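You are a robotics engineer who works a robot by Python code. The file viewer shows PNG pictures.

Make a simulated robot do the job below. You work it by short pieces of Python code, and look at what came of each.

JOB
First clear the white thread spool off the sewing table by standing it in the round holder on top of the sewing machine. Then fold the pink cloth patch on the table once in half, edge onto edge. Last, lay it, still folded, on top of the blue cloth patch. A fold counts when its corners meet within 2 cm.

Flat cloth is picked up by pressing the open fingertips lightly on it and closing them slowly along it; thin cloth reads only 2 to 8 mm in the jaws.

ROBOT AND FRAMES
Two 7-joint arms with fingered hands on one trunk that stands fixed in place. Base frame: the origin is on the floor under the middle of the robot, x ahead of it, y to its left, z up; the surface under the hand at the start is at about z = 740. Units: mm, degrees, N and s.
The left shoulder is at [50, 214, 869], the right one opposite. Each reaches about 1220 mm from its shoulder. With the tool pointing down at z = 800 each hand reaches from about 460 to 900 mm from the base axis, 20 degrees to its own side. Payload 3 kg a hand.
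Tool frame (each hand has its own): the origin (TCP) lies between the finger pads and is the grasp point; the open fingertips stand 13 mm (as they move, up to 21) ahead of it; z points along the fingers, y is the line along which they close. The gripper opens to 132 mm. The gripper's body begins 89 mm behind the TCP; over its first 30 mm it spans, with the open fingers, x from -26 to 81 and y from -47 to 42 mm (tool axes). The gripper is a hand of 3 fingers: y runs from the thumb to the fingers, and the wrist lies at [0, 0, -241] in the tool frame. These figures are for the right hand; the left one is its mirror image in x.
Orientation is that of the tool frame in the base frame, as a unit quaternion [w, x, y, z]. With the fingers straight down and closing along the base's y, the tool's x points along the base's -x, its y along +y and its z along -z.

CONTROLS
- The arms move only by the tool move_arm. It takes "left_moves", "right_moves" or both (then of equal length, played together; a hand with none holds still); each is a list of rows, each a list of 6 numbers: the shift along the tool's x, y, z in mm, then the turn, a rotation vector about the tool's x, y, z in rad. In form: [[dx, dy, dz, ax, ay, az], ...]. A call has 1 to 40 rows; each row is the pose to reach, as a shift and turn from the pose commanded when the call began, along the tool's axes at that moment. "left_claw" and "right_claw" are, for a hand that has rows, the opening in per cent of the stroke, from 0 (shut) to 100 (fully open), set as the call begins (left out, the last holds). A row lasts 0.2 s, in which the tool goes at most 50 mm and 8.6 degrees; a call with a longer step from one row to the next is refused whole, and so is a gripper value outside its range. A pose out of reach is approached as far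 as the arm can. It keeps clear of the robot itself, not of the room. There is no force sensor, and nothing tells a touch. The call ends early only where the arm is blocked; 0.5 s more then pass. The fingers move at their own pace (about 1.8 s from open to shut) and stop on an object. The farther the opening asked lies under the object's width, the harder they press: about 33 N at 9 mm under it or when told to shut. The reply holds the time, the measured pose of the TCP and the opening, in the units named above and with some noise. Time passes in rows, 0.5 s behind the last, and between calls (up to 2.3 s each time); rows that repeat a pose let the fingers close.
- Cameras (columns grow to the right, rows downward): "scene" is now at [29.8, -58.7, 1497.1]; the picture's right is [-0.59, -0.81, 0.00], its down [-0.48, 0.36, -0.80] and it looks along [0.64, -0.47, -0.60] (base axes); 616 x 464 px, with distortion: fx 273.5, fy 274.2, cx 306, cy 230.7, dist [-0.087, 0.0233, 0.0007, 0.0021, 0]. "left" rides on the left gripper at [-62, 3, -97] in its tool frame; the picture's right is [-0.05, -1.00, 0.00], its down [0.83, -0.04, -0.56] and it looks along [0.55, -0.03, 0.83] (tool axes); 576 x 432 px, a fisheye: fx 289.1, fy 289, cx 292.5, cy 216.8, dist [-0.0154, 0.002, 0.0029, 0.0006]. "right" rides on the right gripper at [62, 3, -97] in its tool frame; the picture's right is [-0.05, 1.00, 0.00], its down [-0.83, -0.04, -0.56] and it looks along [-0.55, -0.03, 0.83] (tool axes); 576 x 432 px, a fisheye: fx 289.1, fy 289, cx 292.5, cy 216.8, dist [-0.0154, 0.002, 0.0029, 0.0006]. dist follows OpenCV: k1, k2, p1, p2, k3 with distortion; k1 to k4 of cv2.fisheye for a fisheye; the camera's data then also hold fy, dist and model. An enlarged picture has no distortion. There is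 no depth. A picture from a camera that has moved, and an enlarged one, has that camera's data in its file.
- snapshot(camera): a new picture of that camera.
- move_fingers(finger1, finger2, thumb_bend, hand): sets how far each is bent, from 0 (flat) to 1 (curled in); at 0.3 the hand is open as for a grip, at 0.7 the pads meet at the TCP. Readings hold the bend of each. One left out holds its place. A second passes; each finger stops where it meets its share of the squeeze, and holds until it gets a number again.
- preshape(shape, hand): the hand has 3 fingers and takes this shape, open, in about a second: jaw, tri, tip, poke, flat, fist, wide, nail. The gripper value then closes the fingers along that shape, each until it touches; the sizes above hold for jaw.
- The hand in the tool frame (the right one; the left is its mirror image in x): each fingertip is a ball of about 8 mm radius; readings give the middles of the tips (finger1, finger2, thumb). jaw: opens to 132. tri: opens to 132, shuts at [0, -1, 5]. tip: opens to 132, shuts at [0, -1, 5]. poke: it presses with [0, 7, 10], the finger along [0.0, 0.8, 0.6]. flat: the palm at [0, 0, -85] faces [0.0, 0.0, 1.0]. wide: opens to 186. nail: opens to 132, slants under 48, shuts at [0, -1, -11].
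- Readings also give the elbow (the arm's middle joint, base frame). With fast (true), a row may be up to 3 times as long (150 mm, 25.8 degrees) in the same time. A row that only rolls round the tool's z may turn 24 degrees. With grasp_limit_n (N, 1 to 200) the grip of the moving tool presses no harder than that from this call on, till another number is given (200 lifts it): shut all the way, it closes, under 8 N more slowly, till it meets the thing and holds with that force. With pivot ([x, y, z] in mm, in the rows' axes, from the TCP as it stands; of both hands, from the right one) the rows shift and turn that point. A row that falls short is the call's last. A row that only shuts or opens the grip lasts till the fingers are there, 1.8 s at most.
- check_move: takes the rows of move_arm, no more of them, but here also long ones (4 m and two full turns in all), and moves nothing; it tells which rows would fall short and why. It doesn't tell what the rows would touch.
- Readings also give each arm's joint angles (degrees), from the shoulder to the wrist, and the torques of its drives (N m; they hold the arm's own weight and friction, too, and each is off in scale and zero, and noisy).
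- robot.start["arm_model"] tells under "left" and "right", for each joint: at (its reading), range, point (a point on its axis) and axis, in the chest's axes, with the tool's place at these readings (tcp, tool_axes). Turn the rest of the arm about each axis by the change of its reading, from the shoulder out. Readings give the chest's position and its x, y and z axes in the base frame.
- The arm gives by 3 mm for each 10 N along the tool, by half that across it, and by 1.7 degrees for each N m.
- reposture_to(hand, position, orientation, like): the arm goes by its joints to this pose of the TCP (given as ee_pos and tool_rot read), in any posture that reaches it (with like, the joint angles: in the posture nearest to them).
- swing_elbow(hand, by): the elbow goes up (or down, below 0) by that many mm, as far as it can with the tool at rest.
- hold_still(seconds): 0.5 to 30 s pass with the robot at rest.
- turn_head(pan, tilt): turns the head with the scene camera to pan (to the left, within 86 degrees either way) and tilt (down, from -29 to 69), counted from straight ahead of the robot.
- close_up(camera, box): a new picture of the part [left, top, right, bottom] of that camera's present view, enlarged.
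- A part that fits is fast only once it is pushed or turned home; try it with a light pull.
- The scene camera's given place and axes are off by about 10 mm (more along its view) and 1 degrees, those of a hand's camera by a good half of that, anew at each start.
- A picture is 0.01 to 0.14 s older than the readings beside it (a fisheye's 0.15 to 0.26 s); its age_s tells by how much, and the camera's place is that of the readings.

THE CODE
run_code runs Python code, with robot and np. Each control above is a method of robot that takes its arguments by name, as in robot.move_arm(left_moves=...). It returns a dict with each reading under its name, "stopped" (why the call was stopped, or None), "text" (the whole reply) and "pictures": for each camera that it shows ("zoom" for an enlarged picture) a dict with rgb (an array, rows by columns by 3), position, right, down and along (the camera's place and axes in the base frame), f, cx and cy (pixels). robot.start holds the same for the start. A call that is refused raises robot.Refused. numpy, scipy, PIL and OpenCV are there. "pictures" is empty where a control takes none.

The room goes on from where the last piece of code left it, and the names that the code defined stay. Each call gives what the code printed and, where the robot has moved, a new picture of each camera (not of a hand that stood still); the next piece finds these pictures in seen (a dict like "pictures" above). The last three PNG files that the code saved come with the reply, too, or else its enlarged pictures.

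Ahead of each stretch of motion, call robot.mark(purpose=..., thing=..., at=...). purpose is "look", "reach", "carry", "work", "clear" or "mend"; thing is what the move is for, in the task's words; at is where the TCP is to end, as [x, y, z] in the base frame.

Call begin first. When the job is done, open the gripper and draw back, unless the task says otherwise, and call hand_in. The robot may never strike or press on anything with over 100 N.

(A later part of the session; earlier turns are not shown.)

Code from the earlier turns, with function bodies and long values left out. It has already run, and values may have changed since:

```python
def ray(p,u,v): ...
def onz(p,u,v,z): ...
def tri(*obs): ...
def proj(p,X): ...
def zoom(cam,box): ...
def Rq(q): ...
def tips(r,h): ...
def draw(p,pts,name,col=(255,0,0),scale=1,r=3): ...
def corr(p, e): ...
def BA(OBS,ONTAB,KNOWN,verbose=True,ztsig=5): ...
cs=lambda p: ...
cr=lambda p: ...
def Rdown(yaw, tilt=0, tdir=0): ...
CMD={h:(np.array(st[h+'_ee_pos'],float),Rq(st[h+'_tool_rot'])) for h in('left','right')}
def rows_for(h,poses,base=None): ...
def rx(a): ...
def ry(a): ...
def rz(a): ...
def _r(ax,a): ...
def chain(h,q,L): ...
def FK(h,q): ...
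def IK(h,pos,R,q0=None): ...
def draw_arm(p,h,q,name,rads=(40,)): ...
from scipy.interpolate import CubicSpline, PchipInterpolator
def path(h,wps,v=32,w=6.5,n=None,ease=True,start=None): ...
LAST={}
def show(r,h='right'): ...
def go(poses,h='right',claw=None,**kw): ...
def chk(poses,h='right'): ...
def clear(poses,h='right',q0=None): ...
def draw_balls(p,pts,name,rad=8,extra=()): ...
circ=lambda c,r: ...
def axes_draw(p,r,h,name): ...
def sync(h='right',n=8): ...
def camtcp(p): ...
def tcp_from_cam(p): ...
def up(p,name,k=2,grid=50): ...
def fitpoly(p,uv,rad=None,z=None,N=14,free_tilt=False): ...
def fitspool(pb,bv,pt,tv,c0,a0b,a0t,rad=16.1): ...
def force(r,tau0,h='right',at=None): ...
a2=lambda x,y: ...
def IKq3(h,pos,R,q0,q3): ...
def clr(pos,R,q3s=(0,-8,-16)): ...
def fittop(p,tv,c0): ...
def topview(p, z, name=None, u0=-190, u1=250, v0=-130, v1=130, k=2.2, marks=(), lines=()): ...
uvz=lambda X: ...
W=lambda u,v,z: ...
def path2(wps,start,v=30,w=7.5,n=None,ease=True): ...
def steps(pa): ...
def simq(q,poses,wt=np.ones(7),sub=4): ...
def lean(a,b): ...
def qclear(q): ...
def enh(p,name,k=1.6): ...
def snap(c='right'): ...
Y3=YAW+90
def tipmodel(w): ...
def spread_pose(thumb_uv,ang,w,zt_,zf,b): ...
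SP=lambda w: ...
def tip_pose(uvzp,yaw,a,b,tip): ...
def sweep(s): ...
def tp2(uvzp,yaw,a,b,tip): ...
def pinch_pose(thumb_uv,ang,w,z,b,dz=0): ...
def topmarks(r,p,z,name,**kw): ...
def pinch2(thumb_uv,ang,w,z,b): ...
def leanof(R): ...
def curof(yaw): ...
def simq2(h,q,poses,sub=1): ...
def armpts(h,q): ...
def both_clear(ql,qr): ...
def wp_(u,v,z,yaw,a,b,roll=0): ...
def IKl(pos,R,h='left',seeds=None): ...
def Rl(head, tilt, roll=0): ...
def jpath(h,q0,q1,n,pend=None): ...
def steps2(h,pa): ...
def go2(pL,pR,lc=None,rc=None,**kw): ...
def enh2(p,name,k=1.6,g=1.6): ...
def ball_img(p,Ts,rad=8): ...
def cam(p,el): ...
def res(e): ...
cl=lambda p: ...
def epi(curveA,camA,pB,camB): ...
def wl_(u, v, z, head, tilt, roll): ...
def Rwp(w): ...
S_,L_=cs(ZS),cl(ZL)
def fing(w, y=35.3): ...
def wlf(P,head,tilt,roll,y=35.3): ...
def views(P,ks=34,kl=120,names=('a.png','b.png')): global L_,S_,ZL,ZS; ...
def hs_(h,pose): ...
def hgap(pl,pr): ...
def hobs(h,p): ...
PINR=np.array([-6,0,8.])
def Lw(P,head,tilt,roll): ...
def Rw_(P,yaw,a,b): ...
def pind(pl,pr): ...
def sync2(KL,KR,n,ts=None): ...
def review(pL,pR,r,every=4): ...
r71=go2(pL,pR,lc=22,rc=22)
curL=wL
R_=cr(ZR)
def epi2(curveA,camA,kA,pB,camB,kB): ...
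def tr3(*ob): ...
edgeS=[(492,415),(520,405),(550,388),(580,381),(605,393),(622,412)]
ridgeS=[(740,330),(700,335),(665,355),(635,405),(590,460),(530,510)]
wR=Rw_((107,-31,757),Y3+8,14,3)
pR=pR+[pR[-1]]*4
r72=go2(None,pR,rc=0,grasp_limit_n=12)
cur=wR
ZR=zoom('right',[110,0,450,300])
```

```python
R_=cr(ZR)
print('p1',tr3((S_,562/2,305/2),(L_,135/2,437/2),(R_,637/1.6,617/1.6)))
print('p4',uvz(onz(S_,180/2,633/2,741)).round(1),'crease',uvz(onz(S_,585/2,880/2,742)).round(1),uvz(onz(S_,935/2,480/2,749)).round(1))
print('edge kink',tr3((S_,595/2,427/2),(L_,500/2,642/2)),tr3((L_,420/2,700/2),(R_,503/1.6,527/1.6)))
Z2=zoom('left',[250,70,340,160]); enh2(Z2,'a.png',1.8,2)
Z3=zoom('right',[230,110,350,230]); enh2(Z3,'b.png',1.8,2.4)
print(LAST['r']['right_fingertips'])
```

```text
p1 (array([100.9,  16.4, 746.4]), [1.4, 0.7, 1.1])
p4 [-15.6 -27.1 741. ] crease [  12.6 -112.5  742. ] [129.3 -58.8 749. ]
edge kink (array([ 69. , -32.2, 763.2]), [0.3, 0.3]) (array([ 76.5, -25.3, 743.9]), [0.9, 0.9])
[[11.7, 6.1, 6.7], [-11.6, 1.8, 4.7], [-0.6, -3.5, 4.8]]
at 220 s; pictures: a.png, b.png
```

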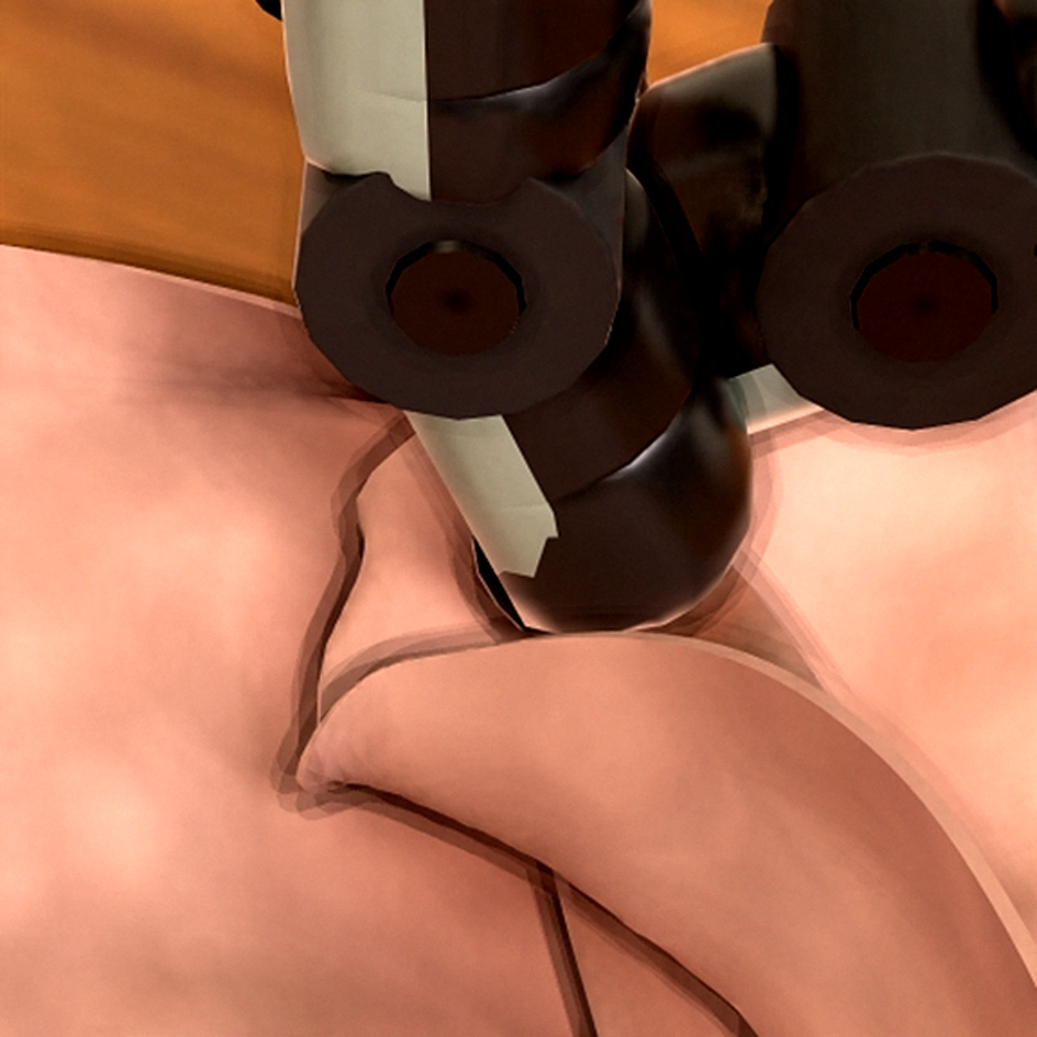

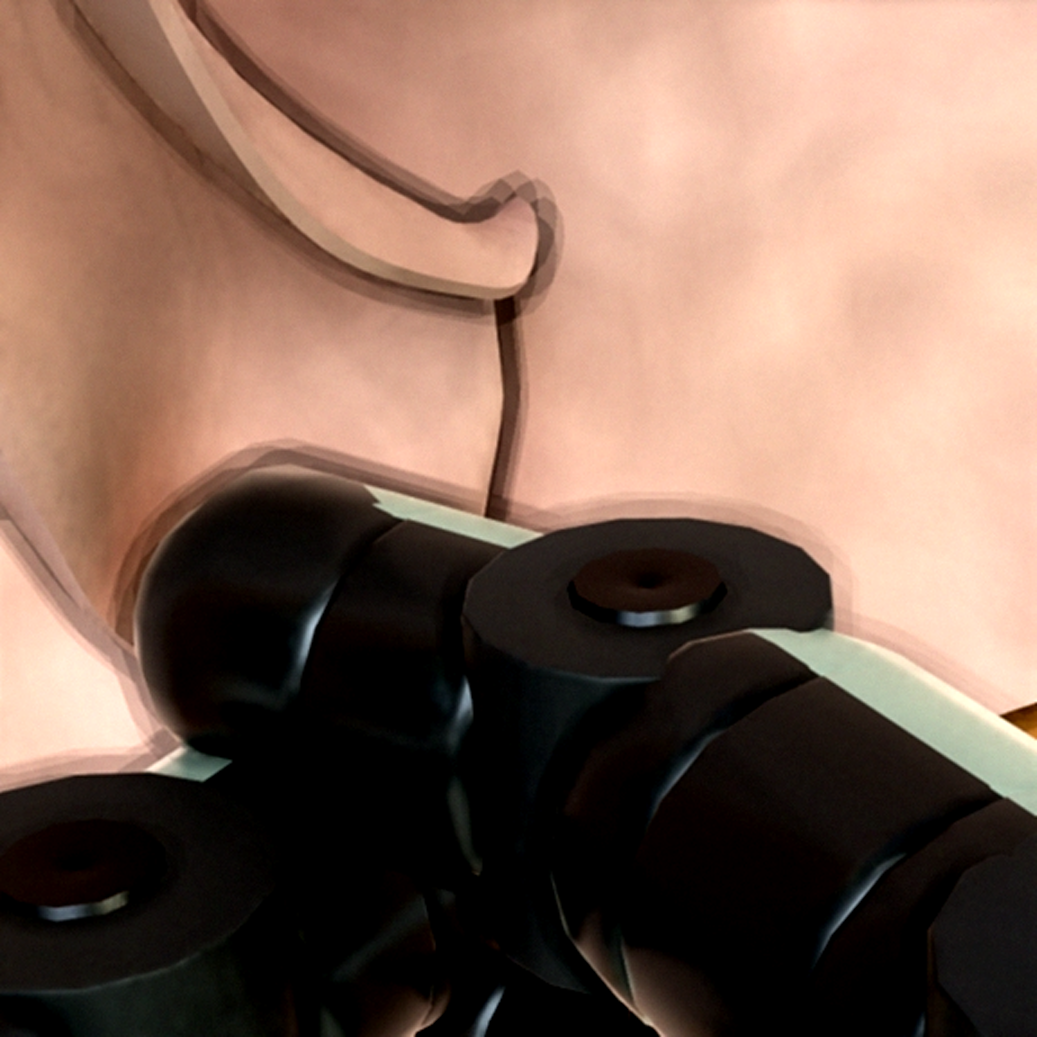

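```python
wR=Rw_((103,-24,779),Y3+18,18,-3); wL=Lw((12,-16,778),8,60,12)
pL,pR=sync2([curL,wL],[cur,wR],6)
print([int(hgap(a,b)) for a,b in zip(pL,pR)], both_clear(simq2('left',np.array(r72['left_joint angles']),pL)[-1],simq2('right',np.array(r72['right_joint angles']),pR)[-1]))
r73=go2(pL,pR); cur=wR; curL=wL
```

```text
[39, 41, 42, 42, 42, 43] L [-20, 29, -4, 6, 70, 12, 15] mach 190 spool 452 umax -148 vmax -38 zmin 871 | R [44, 27, -15, 3, 17, 25, -50] mach 145 spool 96 umax 110 vmax -84 zmin 959 | LR 273
left t 221.8 uvz [  7.1 -16.2 778.8] cmd [  7.7 -16.6 780.5] w 30.5 bend [0.61, 0.61, 0.61] tips [[-11.2, 22.4, 4.8], [11.0, 22.6, 4.5], [-0.5, -23.7, 3.9]] 
  q [-20.2, 29.4, -3.9, 6.1, 69.5, 11.8, 15.1] tau [0.21, -29.97, 0.56, -3.91, 0.75, -0.41, -0.02]
right t 221.8 uvz [ 99.3 -27.3 786. ] cmd [ 97.7 -28.3 786.3] w 0.1 bend [0.75, 0.72, 0.7] tips [[12.3, -4.2, 3.5], [-11.6, 3.0, 4.4], [0.2, 0.2, 3.4]] 
  q [43.5, 26.9, -14.5, 2.5, 16.4, 24.7, -50.1] tau [-0.68, -23.06, 1.12, -5.3, 0.44, -0.17, 0.03]
at 222 s; pictures: scene, right, left
```

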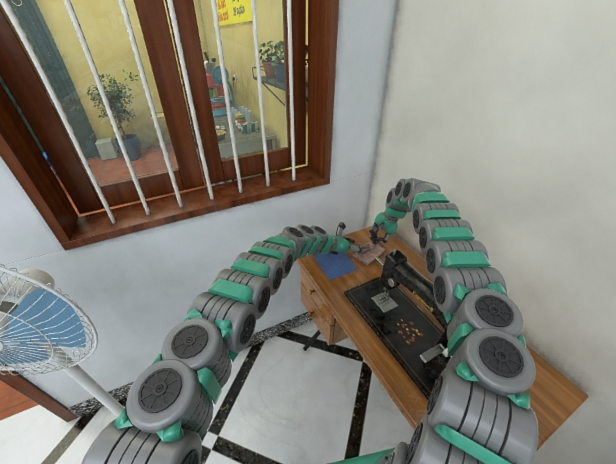

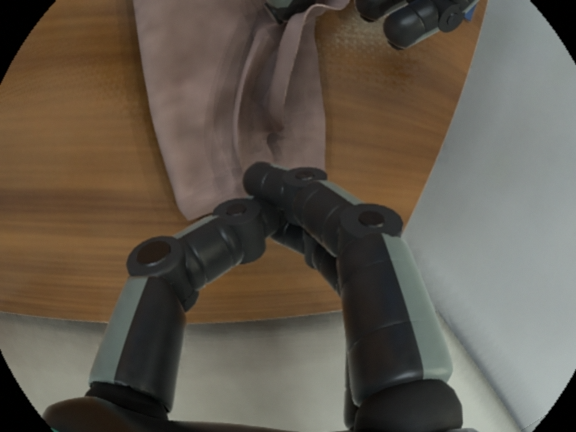

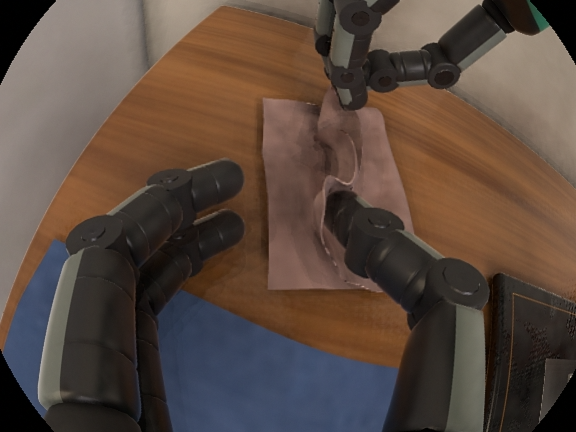

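```python
views((65,-35,760),20,115); ZR=zoom('right',[110,0,450,300]); enh2(ZR,'c.png',1.6,2)
```

```text
at 223 s; pictures: a.png, b.png, c.png
```

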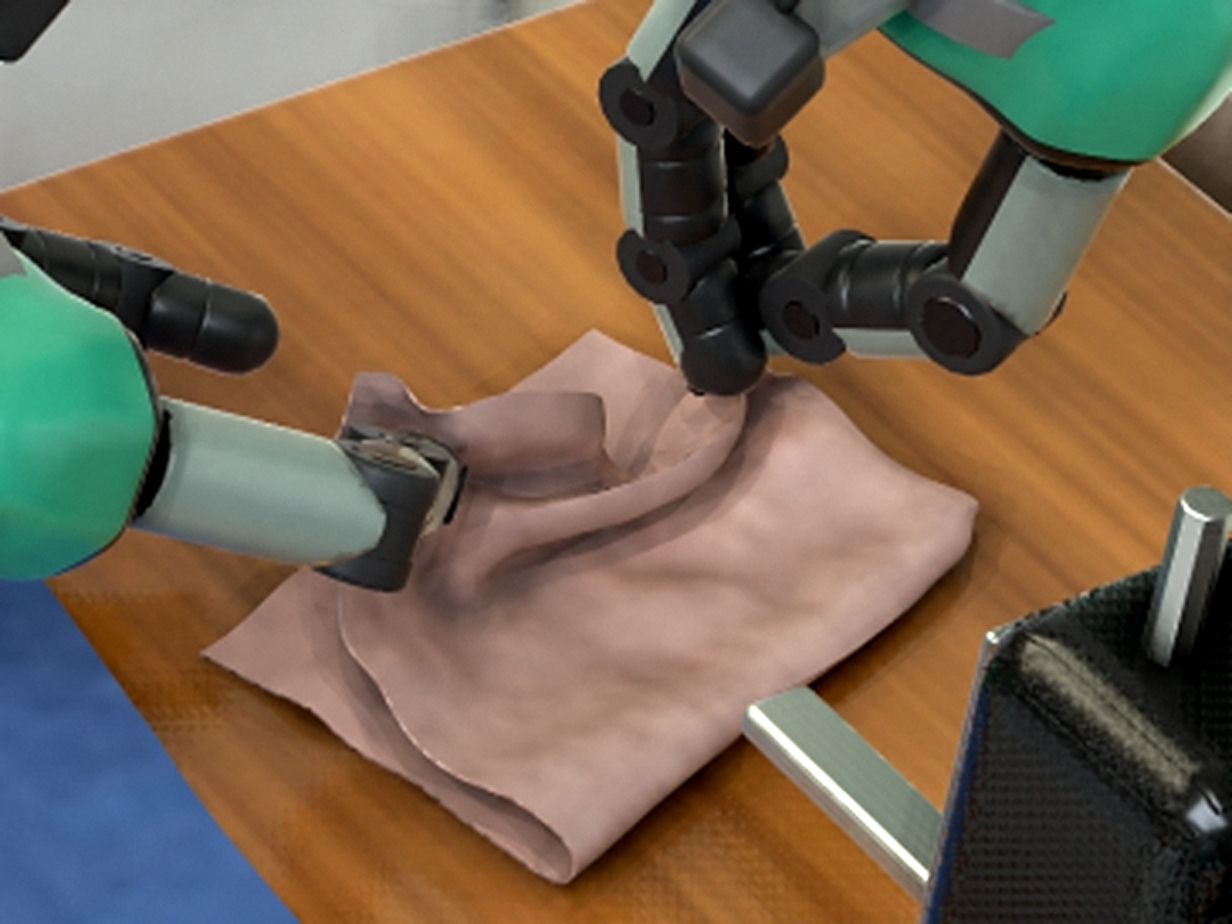

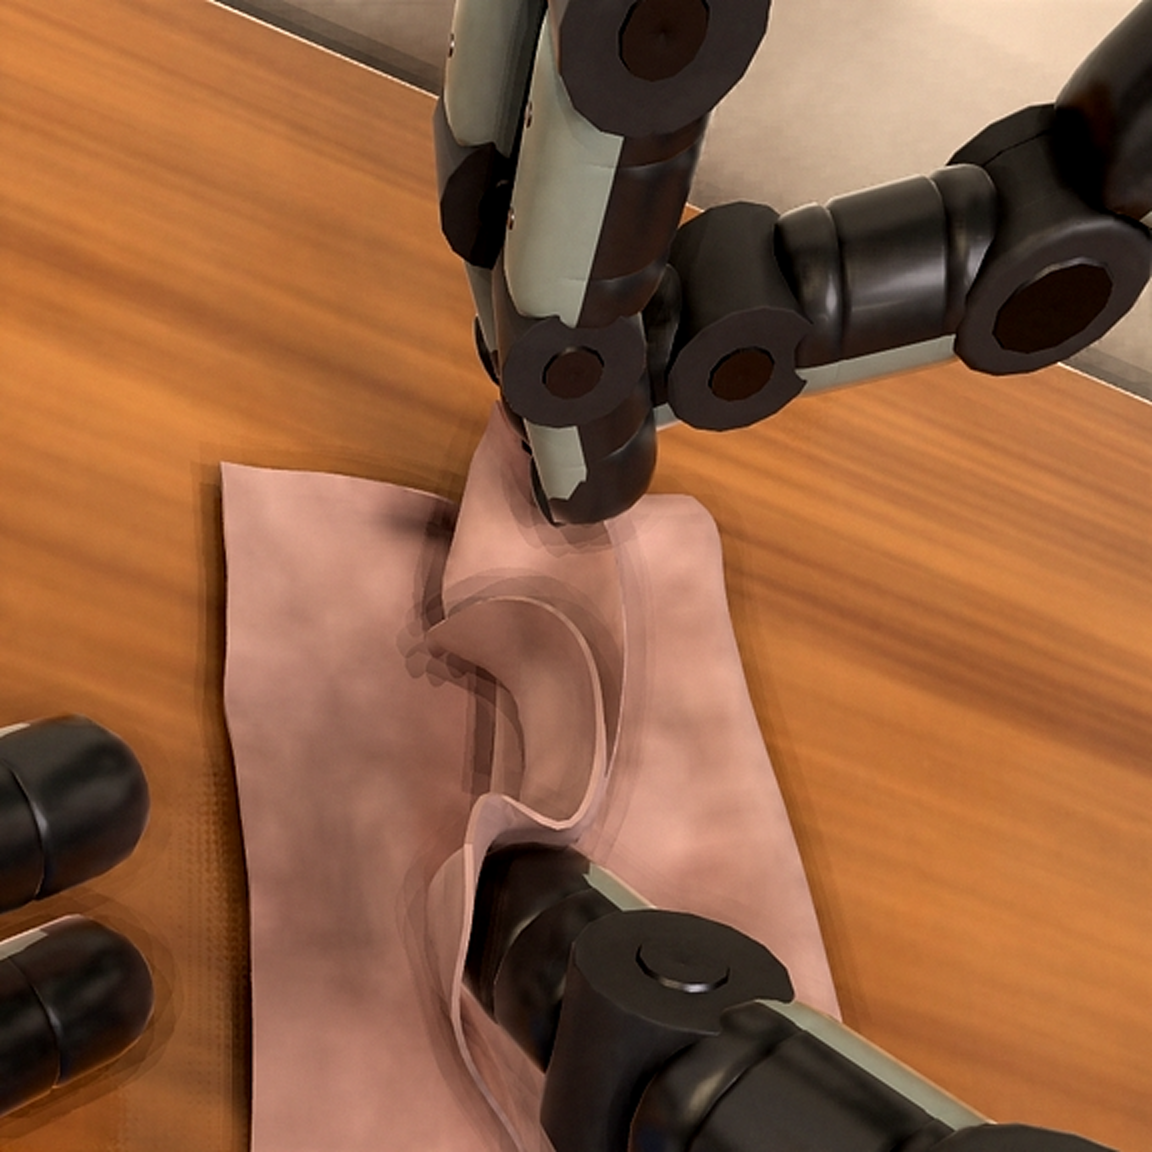

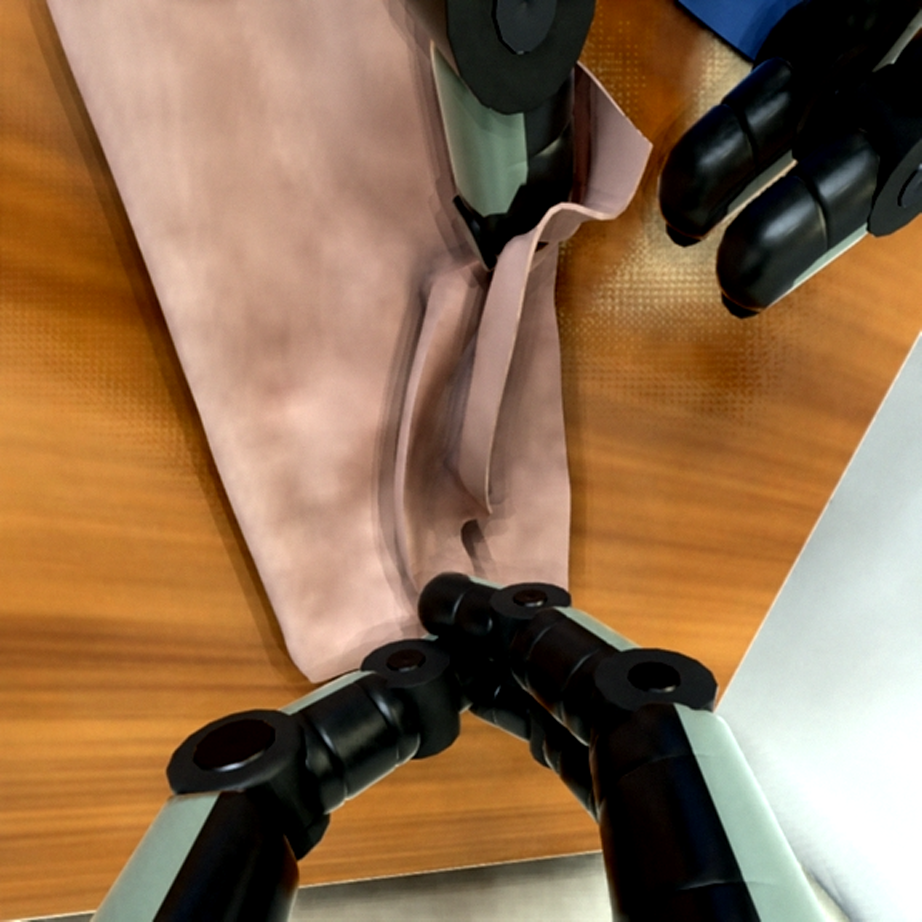

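```python
R_=cr(ZR)
print('p1',tr3((S_,594/2,329/2),(L_,221/2,463/2)))
print('p4',uvz(onz(S_,202/2,655/2,741)).round(1),'crease',uvz(onz(S_,568/2,882/2,742)).round(1),uvz(onz(S_,977/2,503/2,749)).round(1),uvz(onz(R_,305/1.6,678/1.6,748)).round(1))
print('p3',tr3((S_,355/2,377/2),(R_,652/1.6,146/1.6),(L_,466/2,845/2)))
print('edge peak',tr3((S_,602/2,395/2),(R_,490/1.6,510/1.6)))
o,d=ray(L_,498/2,402/2); print([uvz(o+d*t).round() for t in (190,200,210,220,230)])
print([uvz(t).round(1) for t in tips(r73,'left')],[uvz(t).round(1) for t in tips(r73,'right')])
Z2=zoom('left',[305,70,385,150]); enh2(Z2,'a.png',1.8,2)
c=proj(cs(seen['scene']),W(100,-25,770))[0]; Z3=zoom('scene',[c[0]-10,c[1]-8,c[0]+10,c[1]+8]); enh2(Z3,'b.png',1.6,2)
```

```text
p1 (array([ 99.6,  16.7, 745.7]), [0.8, 0.8])
p4 [-16.  -25.9 741. ] crease [   8.6 -103.   742. ] [129.4 -59.  749. ] [130.8 -61.8 748. ]
p3 (array([  9.7, -26.9, 797.5]), [1.0, 1.3, 1.3])
edge peak (array([ 66.4, -26.6, 772.7]), [0.8, 0.8])
[array([109., -22., 769.]), array([117., -22., 763.]), array([125., -23., 757.]), array([133., -23., 752.]), array([141., -23., 746.])]
[array([ 10.9,   8.8, 781.7]), array([  0.5,   2.8, 763.1]), array([ 16.3, -38.2, 781.6])] [array([ 88.7, -33.7, 780.8]), array([109.2, -19.7, 783.3]), array([ 98.9, -26.1, 782.8])]
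at 223 s; pictures: a.png, b.png
```

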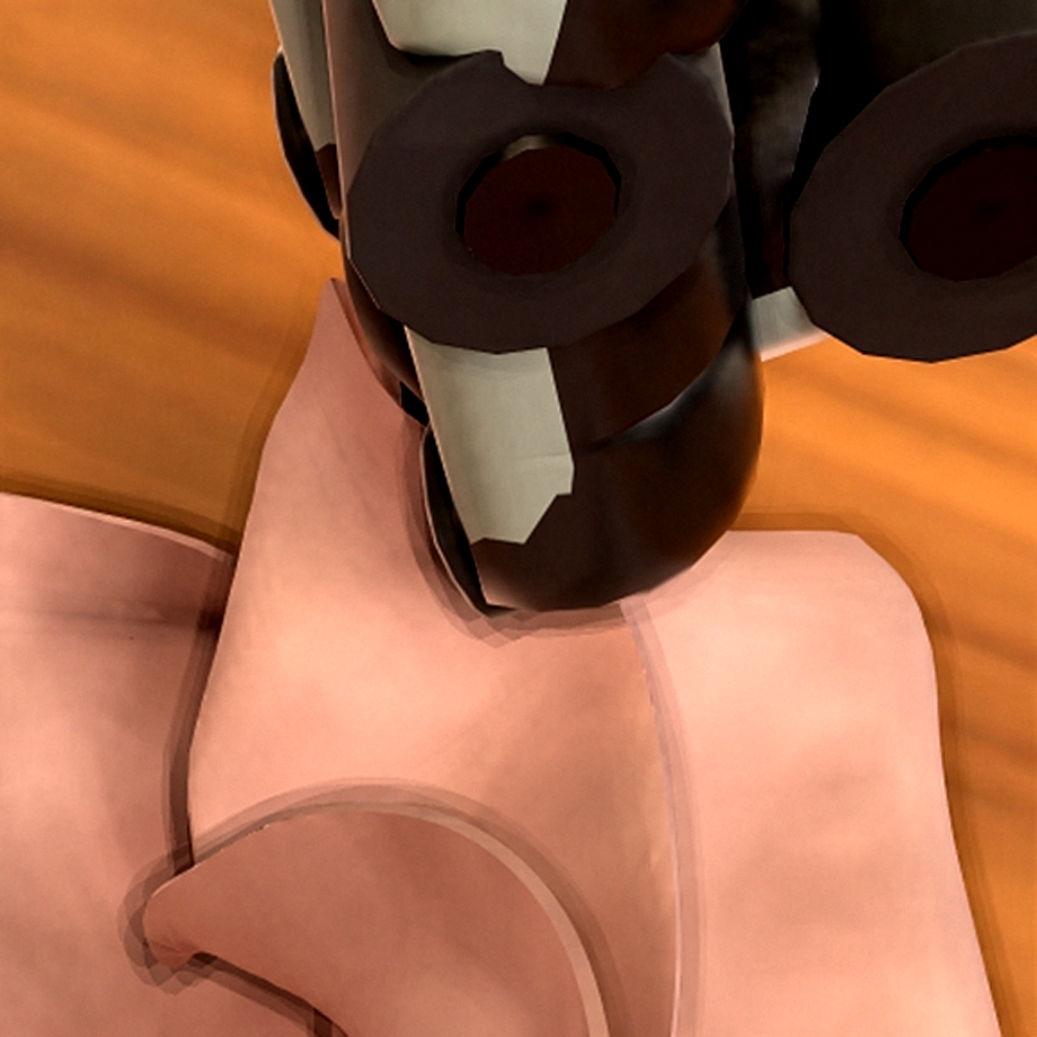

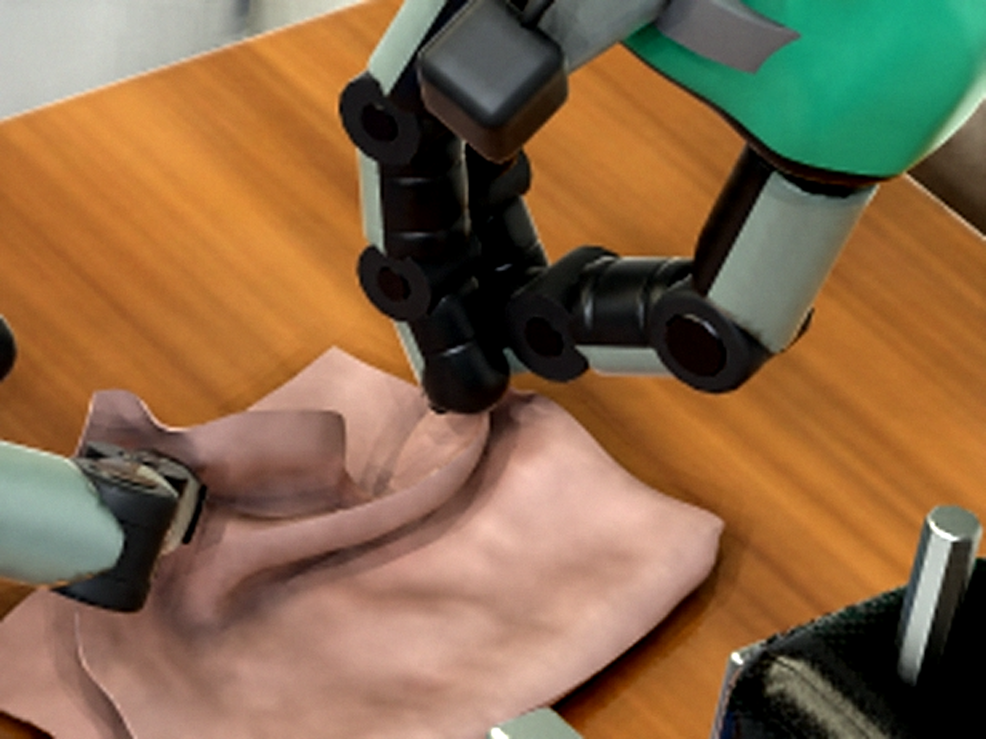

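```python
r=robot.swing_elbow(hand='right',by=30); r74=r; LAST['r']=r
qR=np.array(r['right_joint angles']); print(qclear(qR),uvz(r['right_ee_pos']))
wR=Rw_((109,-4,776),Y3+12,22,0); wL=Lw((10,-16,776),8,60,12)
pL,pR=sync2([curL,wL],[cur,wR],6)
qq=simq2('right',qR,pR)[-1]; print(qclear(qq))
if float(qclear(qq).split('spool ')[1].split()[0])>=105:
    r75=go2(pL,pR); cur=wR; curL=wL
    views((65,-30,760),20,115); ZR=zoom('right',[110,0,450,300]); enh2(ZR,'c.png',1.6,2)
```

```text
q [26.8, 25.1, -3.2, 5.9, 15.6, 22.8, -57.8] mach 158 spool 142 wall 128 left 216 [ 98.  -28.2 786.2]
q [25.5, 24.9, -2.8, 7.0, 16.1, 20.0, -53.2] mach 150 spool 147 wall 135 left 211
left t 226.4 uvz [  4.1 -16.6 776.6] cmd [  5.7 -16.6 778.5] w 30.5 bend [0.61, 0.61, 0.61] tips [[-11.2, 22.4, 4.8], [11.0, 22.6, 4.5], [-0.5, -23.7, 3.9]] 
  q [-19.5, 29.3, -4.3, 6.4, 70.4, 11.7, 14.1] tau [0.01, -30.03, 0.54, -3.95, 0.64, -0.18, -0.08]
right t 226.4 uvz [103.2  -8.3 783.8] cmd [103.1  -8.2 783. ] w 0.1 bend [0.75, 0.72, 0.7] tips [[12.3, -4.2, 3.5], [-11.6, 3.0, 4.4], [0.2, 0.2, 3.4]] 
  q [25.5, 24.8, -2.8, 7.0, 15.9, 20.0, -53.3] tau [-0.42, -24.0, 0.55, -4.69, 0.42, -0.16, -0.04]
at 229 s; pictures: scene, right, left, a.png, b.png, c.png
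```

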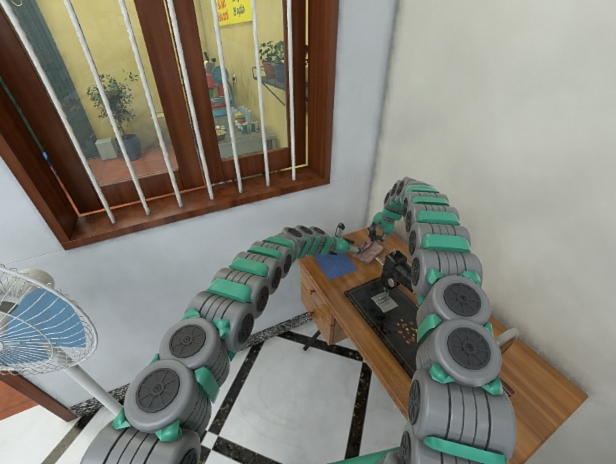

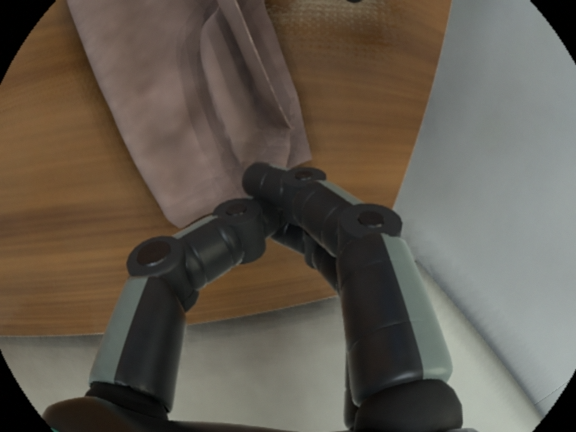

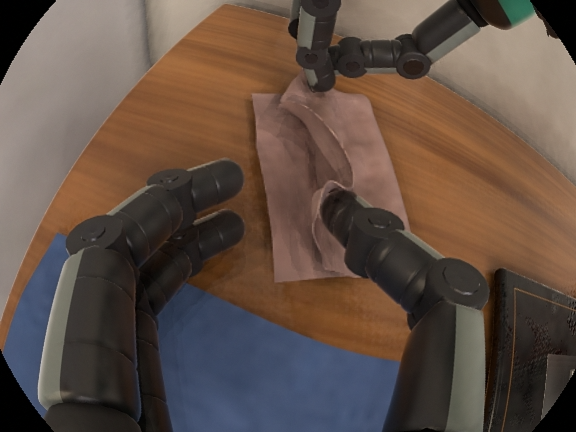

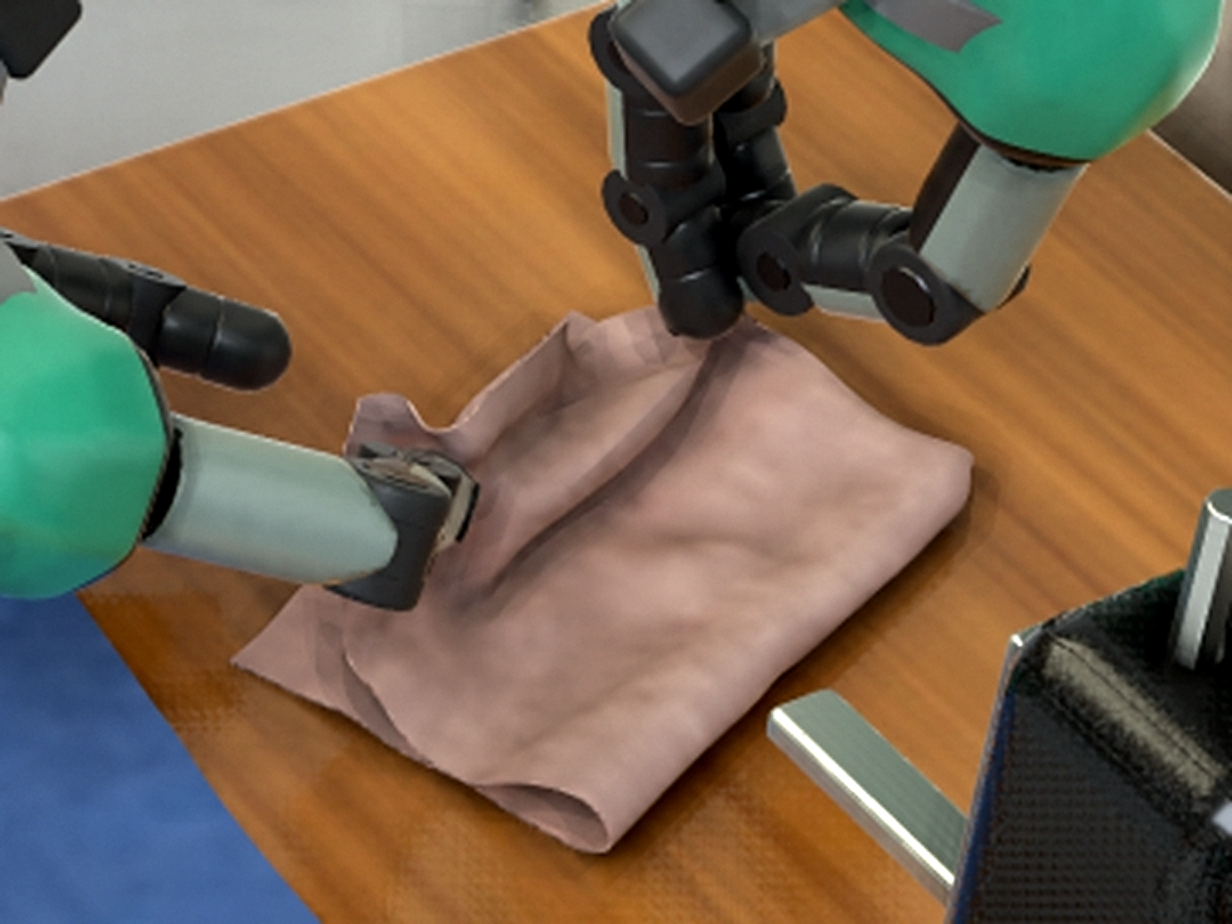

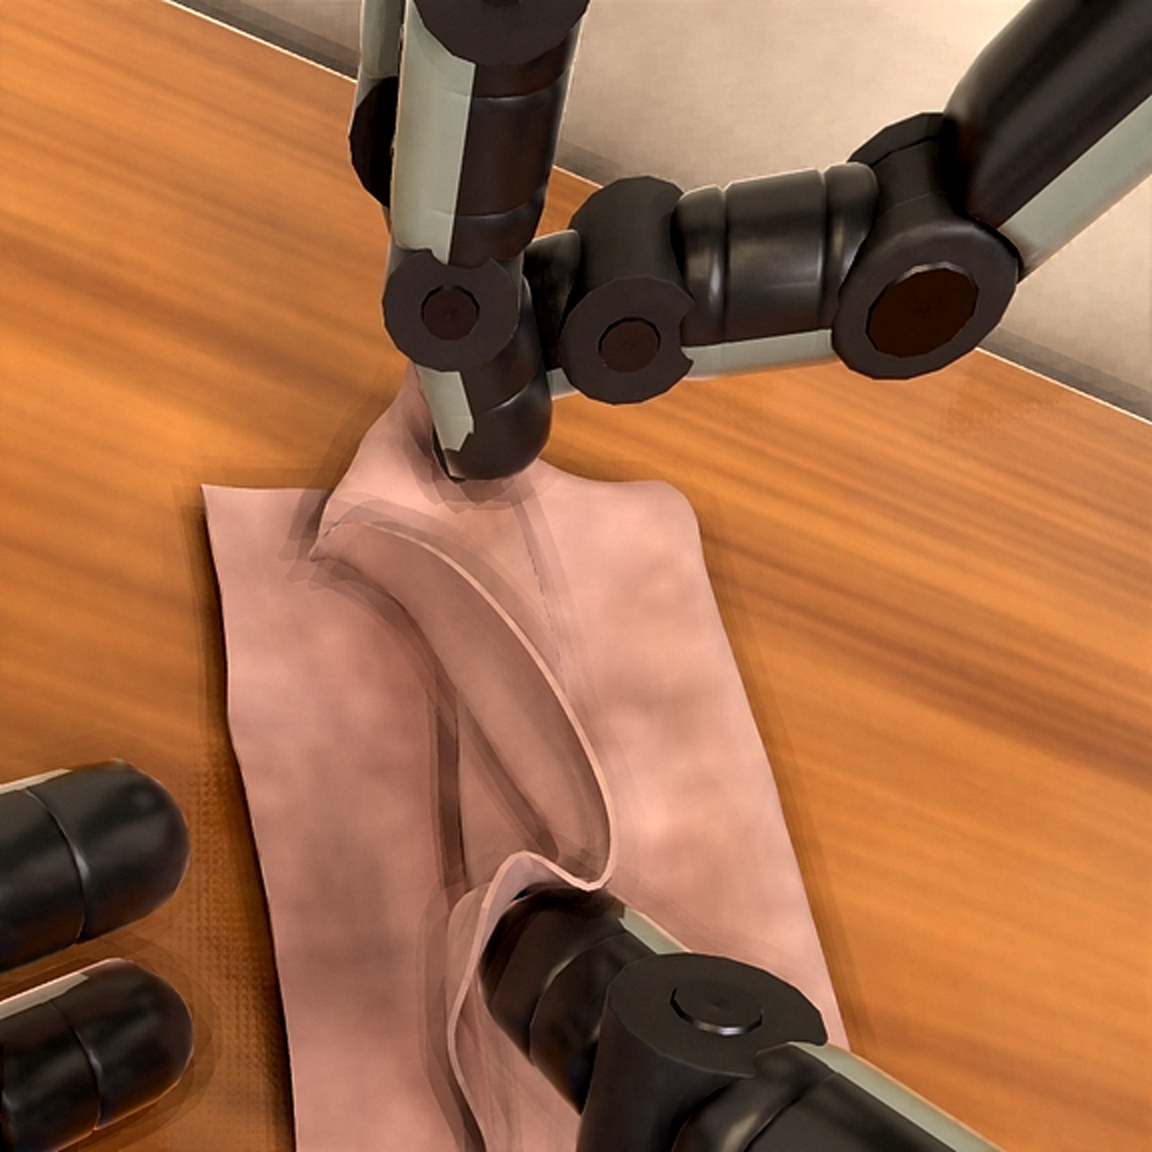

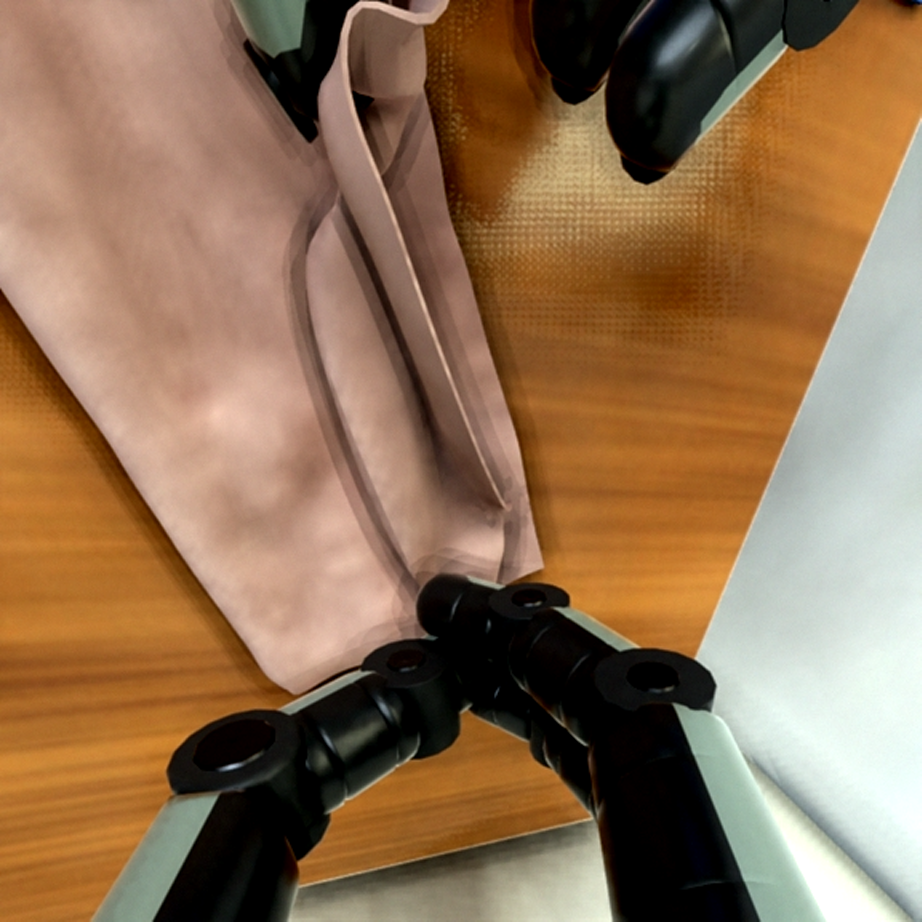

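```python
R_=cr(ZR)
p1=uvz(tri((L_,202/2,485/2),(R_,542/1.6,568/1.6))[0]); print('p1',p1.round(1),uvz(onz(R_,542/1.6,568/1.6,741)).round(1))
p4=uvz(onz(S_,231/2,664/2,741)); cL=uvz(onz(S_,607/2,850/2,742)); cR=uvz(onz(R_,280/1.6,688/1.6,747)); cR2=uvz(onz(S_,972/2,462/2,750))
print('p4',p4.round(1),uvz(onz(cl(seen['left']),275,281,741)).round(1),'cL',cL.round(1),'cR',cR.round(1),cR2.round(1))
print('bottom L',np.linalg.norm(p4[:2]-cL[:2]),'bottom R',np.linalg.norm(p1[:2]-cR[:2]))
Z=zoom('left',[250,160,430,300]); enh2(Z,'a.png',1.8,2)
print([uvz(t).round(1) for t in tips(r75,'left')],[uvz(t).round(1) for t in tips(r75,'right')])
```

```text
p1 [ 99.4  26.9 743. ] [100.4  28.2 741. ]
p4 [-16.1 -28.  741. ] [-13.8 -26.2 741. ] cL [ 15.9 -97.3 742. ] cR [134.4 -48.9 747. ] [131.2 -47.9 750. ]
bottom L 76.27804433925641 bottom R 83.55058445518814
[array([  7.9,   8.5, 779.5]), array([ -2.6,   2.5, 760.9]), array([ 13.4, -38.5, 779.4])] [array([ 92.1, -13.2, 778. ]), array([113.9,  -1.7, 781.8]), array([102.9,  -6.9, 780.7])]
at 231 s; pictures: a.png
```

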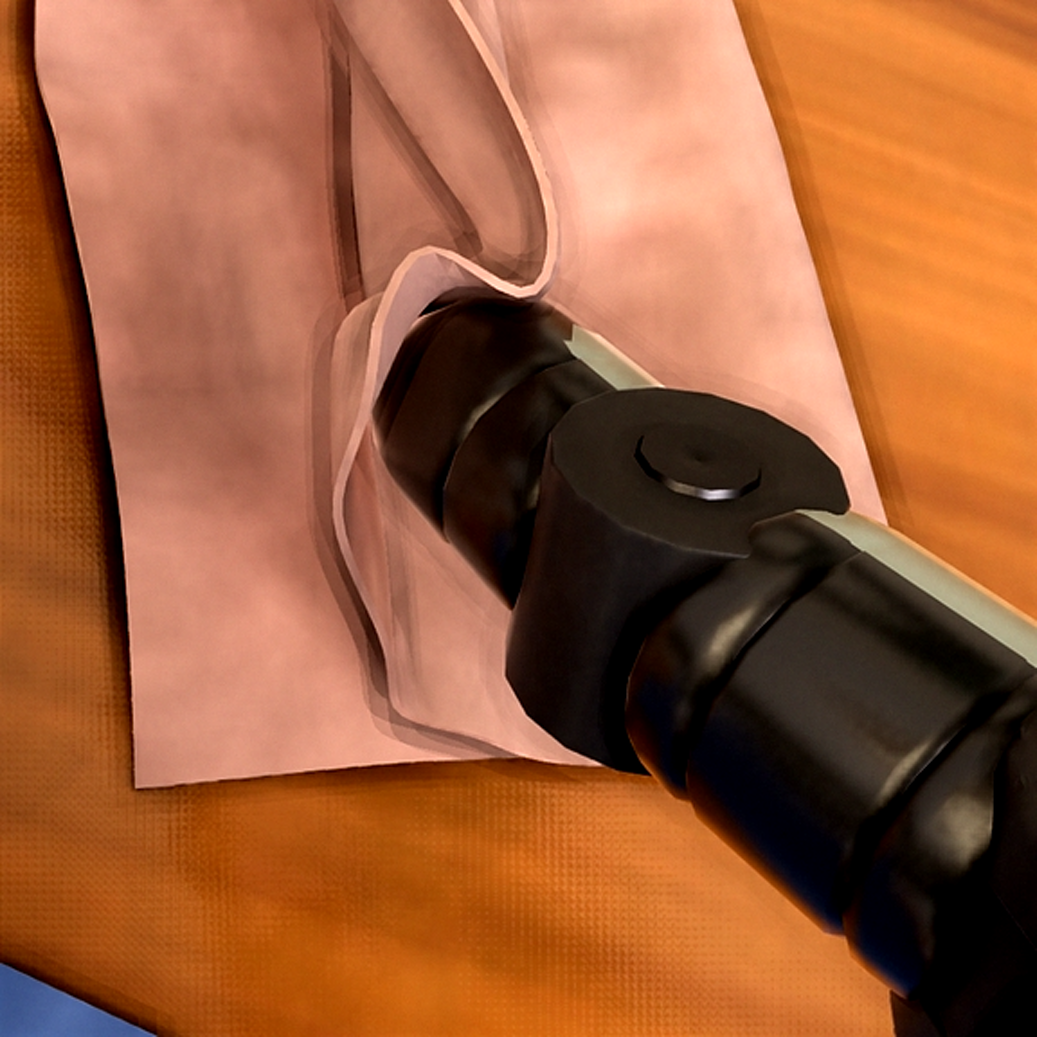

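```python
O4=np.array([-15,-27.]); ee=np.array([100,27.5])-O4; ee/=np.linalg.norm(ee); nn=np.array([-ee[1],ee[0]]); print(ee,np.degrees(np.arctan2(ee[1],ee[0])))
EN=lambda e,n,z:(*(O4+e*ee+n*nn),z)
en=lambda P:np.r_[(np.array(P[:2])-O4)@ee,(np.array(P[:2])-O4)@nn,P[2]].round(1)
THB=np.array([-0.5,-23.7,3.9])
def Lt(P,head,tilt,roll):
    w=wl_(0,0,0,head,tilt,roll); return (W(*P)+W(1.6,0,1.9)-W(0,0,0)-Rwp(w)@THB,)+w[1:]
print(en(uvz(tips(r75,'left')[2])),en(uvz(CMD['right'][0]+CMD['right'][1]@PINR)))
KL=[curL,Lt(EN(20,-40,790),10,60,9),Lt(EN(20,-55,793),12,59,6),Lt(EN(20,-42,776),14,58,3),Lt(EN(20,-33,764),15,57,1)]
KR=[cur,Rw_(EN(122,-42,783),Y3+15,20,-1),Rw_(EN(122,-52,785),Y3+18,18,-2),Rw_(EN(122,-36,769),Y3+20,18,-2),Rw_(EN(122,-38,756),Y3+20,17,-2)]
pL,pR=sync2(KL,KR,14,ts=[0,20,36,58,76]); 
print([int(np.linalg.norm(a[0]+a[1]@THB-b[0]-b[1]@PINR)) for a,b in zip([CMD['left']]+pL,[CMD['right']]+pR)])
review(pL,pR,r75,7)
print([uvz(pL[-1][0]+pL[-1][1]@np.array(t)).round(1) for t in r75['left_fingertips']],[uvz(pR[-1][0]+pR[-1][1]@np.array(t)).round(1) for t in r75['right_fingertips']+[[0,-58,-28]]])
```

```text
[0.9 0.4] 25.356883431919798
[ 20.7 -22.6 779.4] [121.9 -32.3 776. ]
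[100, 100, 100, 100, 100, 101, 101, 101, 101, 101, 101, 101, 100, 101, 101]
steps [7.2 1.2] [8.5 1.5]
pin dist [99, 99, 98, 98, 98, 97, 97, 97, 97, 97, 98, 98, 99, 100]
hand gap [50, 50, 51, 52, 52, 51, 51, 50, 48, 48, 49, 50, 50, 50]
obst L 97 R 142 low L 745.4 R 746.8
6 L [-16, 27, -10, 9, 77, 8, 7] mach 147 spool 417 umax -133 vmax -79 zmin 888 | R [27, 26, -3, 5, 14, 24, -58] mach 154 spool 131 umax 120 vmax -82 zmin 964 | LR 263
13 L [-19, 28, -7, 8, 71, 8, 7] mach 163 spool 422 umax -138 vmax -66 zmin 866 | R [27, 27, -3, 3, 13, 24, -57] mach 122 spool 111 umax 114 vmax -66 zmin 937 | LR 260
every row is in reach
[array([ 12.8,  -2. , 773.7]), array([  0.9,  -5.3, 755.3]), array([ 18.8, -48.3, 765.9])] [array([ 95.9, -20.2, 757.9]), array([115.9,  -5.6, 760.7]), array([105.8, -12.3, 760. ]), array([126.7, -73.6, 773.4])]
at 234 s; pictures: scene
```

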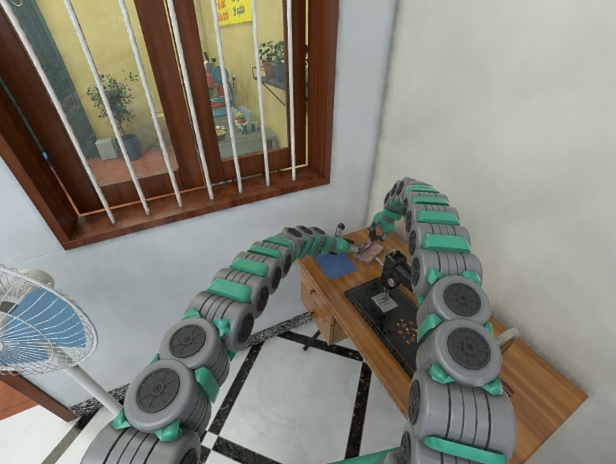

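```python
robot.mark(purpose='mend',thing='pink cloth patch',at=[float(x) for x in KR[-1][0]])
r76=go2(pL,pR); curL=KL[-1]; cur=KR[-1]
views((65,-35,755),20,125); ZR=zoom('right',[110,0,450,300]); enh2(ZR,'c.png',1.6,2)
```

```text
left t 237.1 uvz [  6.4 -24.9 765.4] cmd [  9.  -26.4 767.3] w 30.5 bend [0.61, 0.61, 0.61] tips [[-11.2, 22.4, 4.8], [11.0, 22.6, 4.5], [-0.5, -23.7, 3.9]] 
  q [-18.2, 28.2, -7.5, 8.2, 71.1, 8.0, 7.5] tau [-0.31, -29.97, -0.49, -4.37, 0.52, -0.17, 0.0]
right t 237.1 uvz [107.1 -12.5 765.5] cmd [106.1 -13.4 763.2] w 0.1 bend [0.75, 0.72, 0.7] tips [[12.3, -4.2, 3.5], [-11.6, 3.0, 4.4], [0.2, 0.2, 3.4]] 
  q [26.4, 27.4, -3.4, 3.0, 12.7, 24.3, -57.2] tau [-0.73, -24.79, 0.39, -4.1, 0.33, -0.36, 0.07]
at 238 s; pictures: scene, right, left, a.png, b.png, c.png
```

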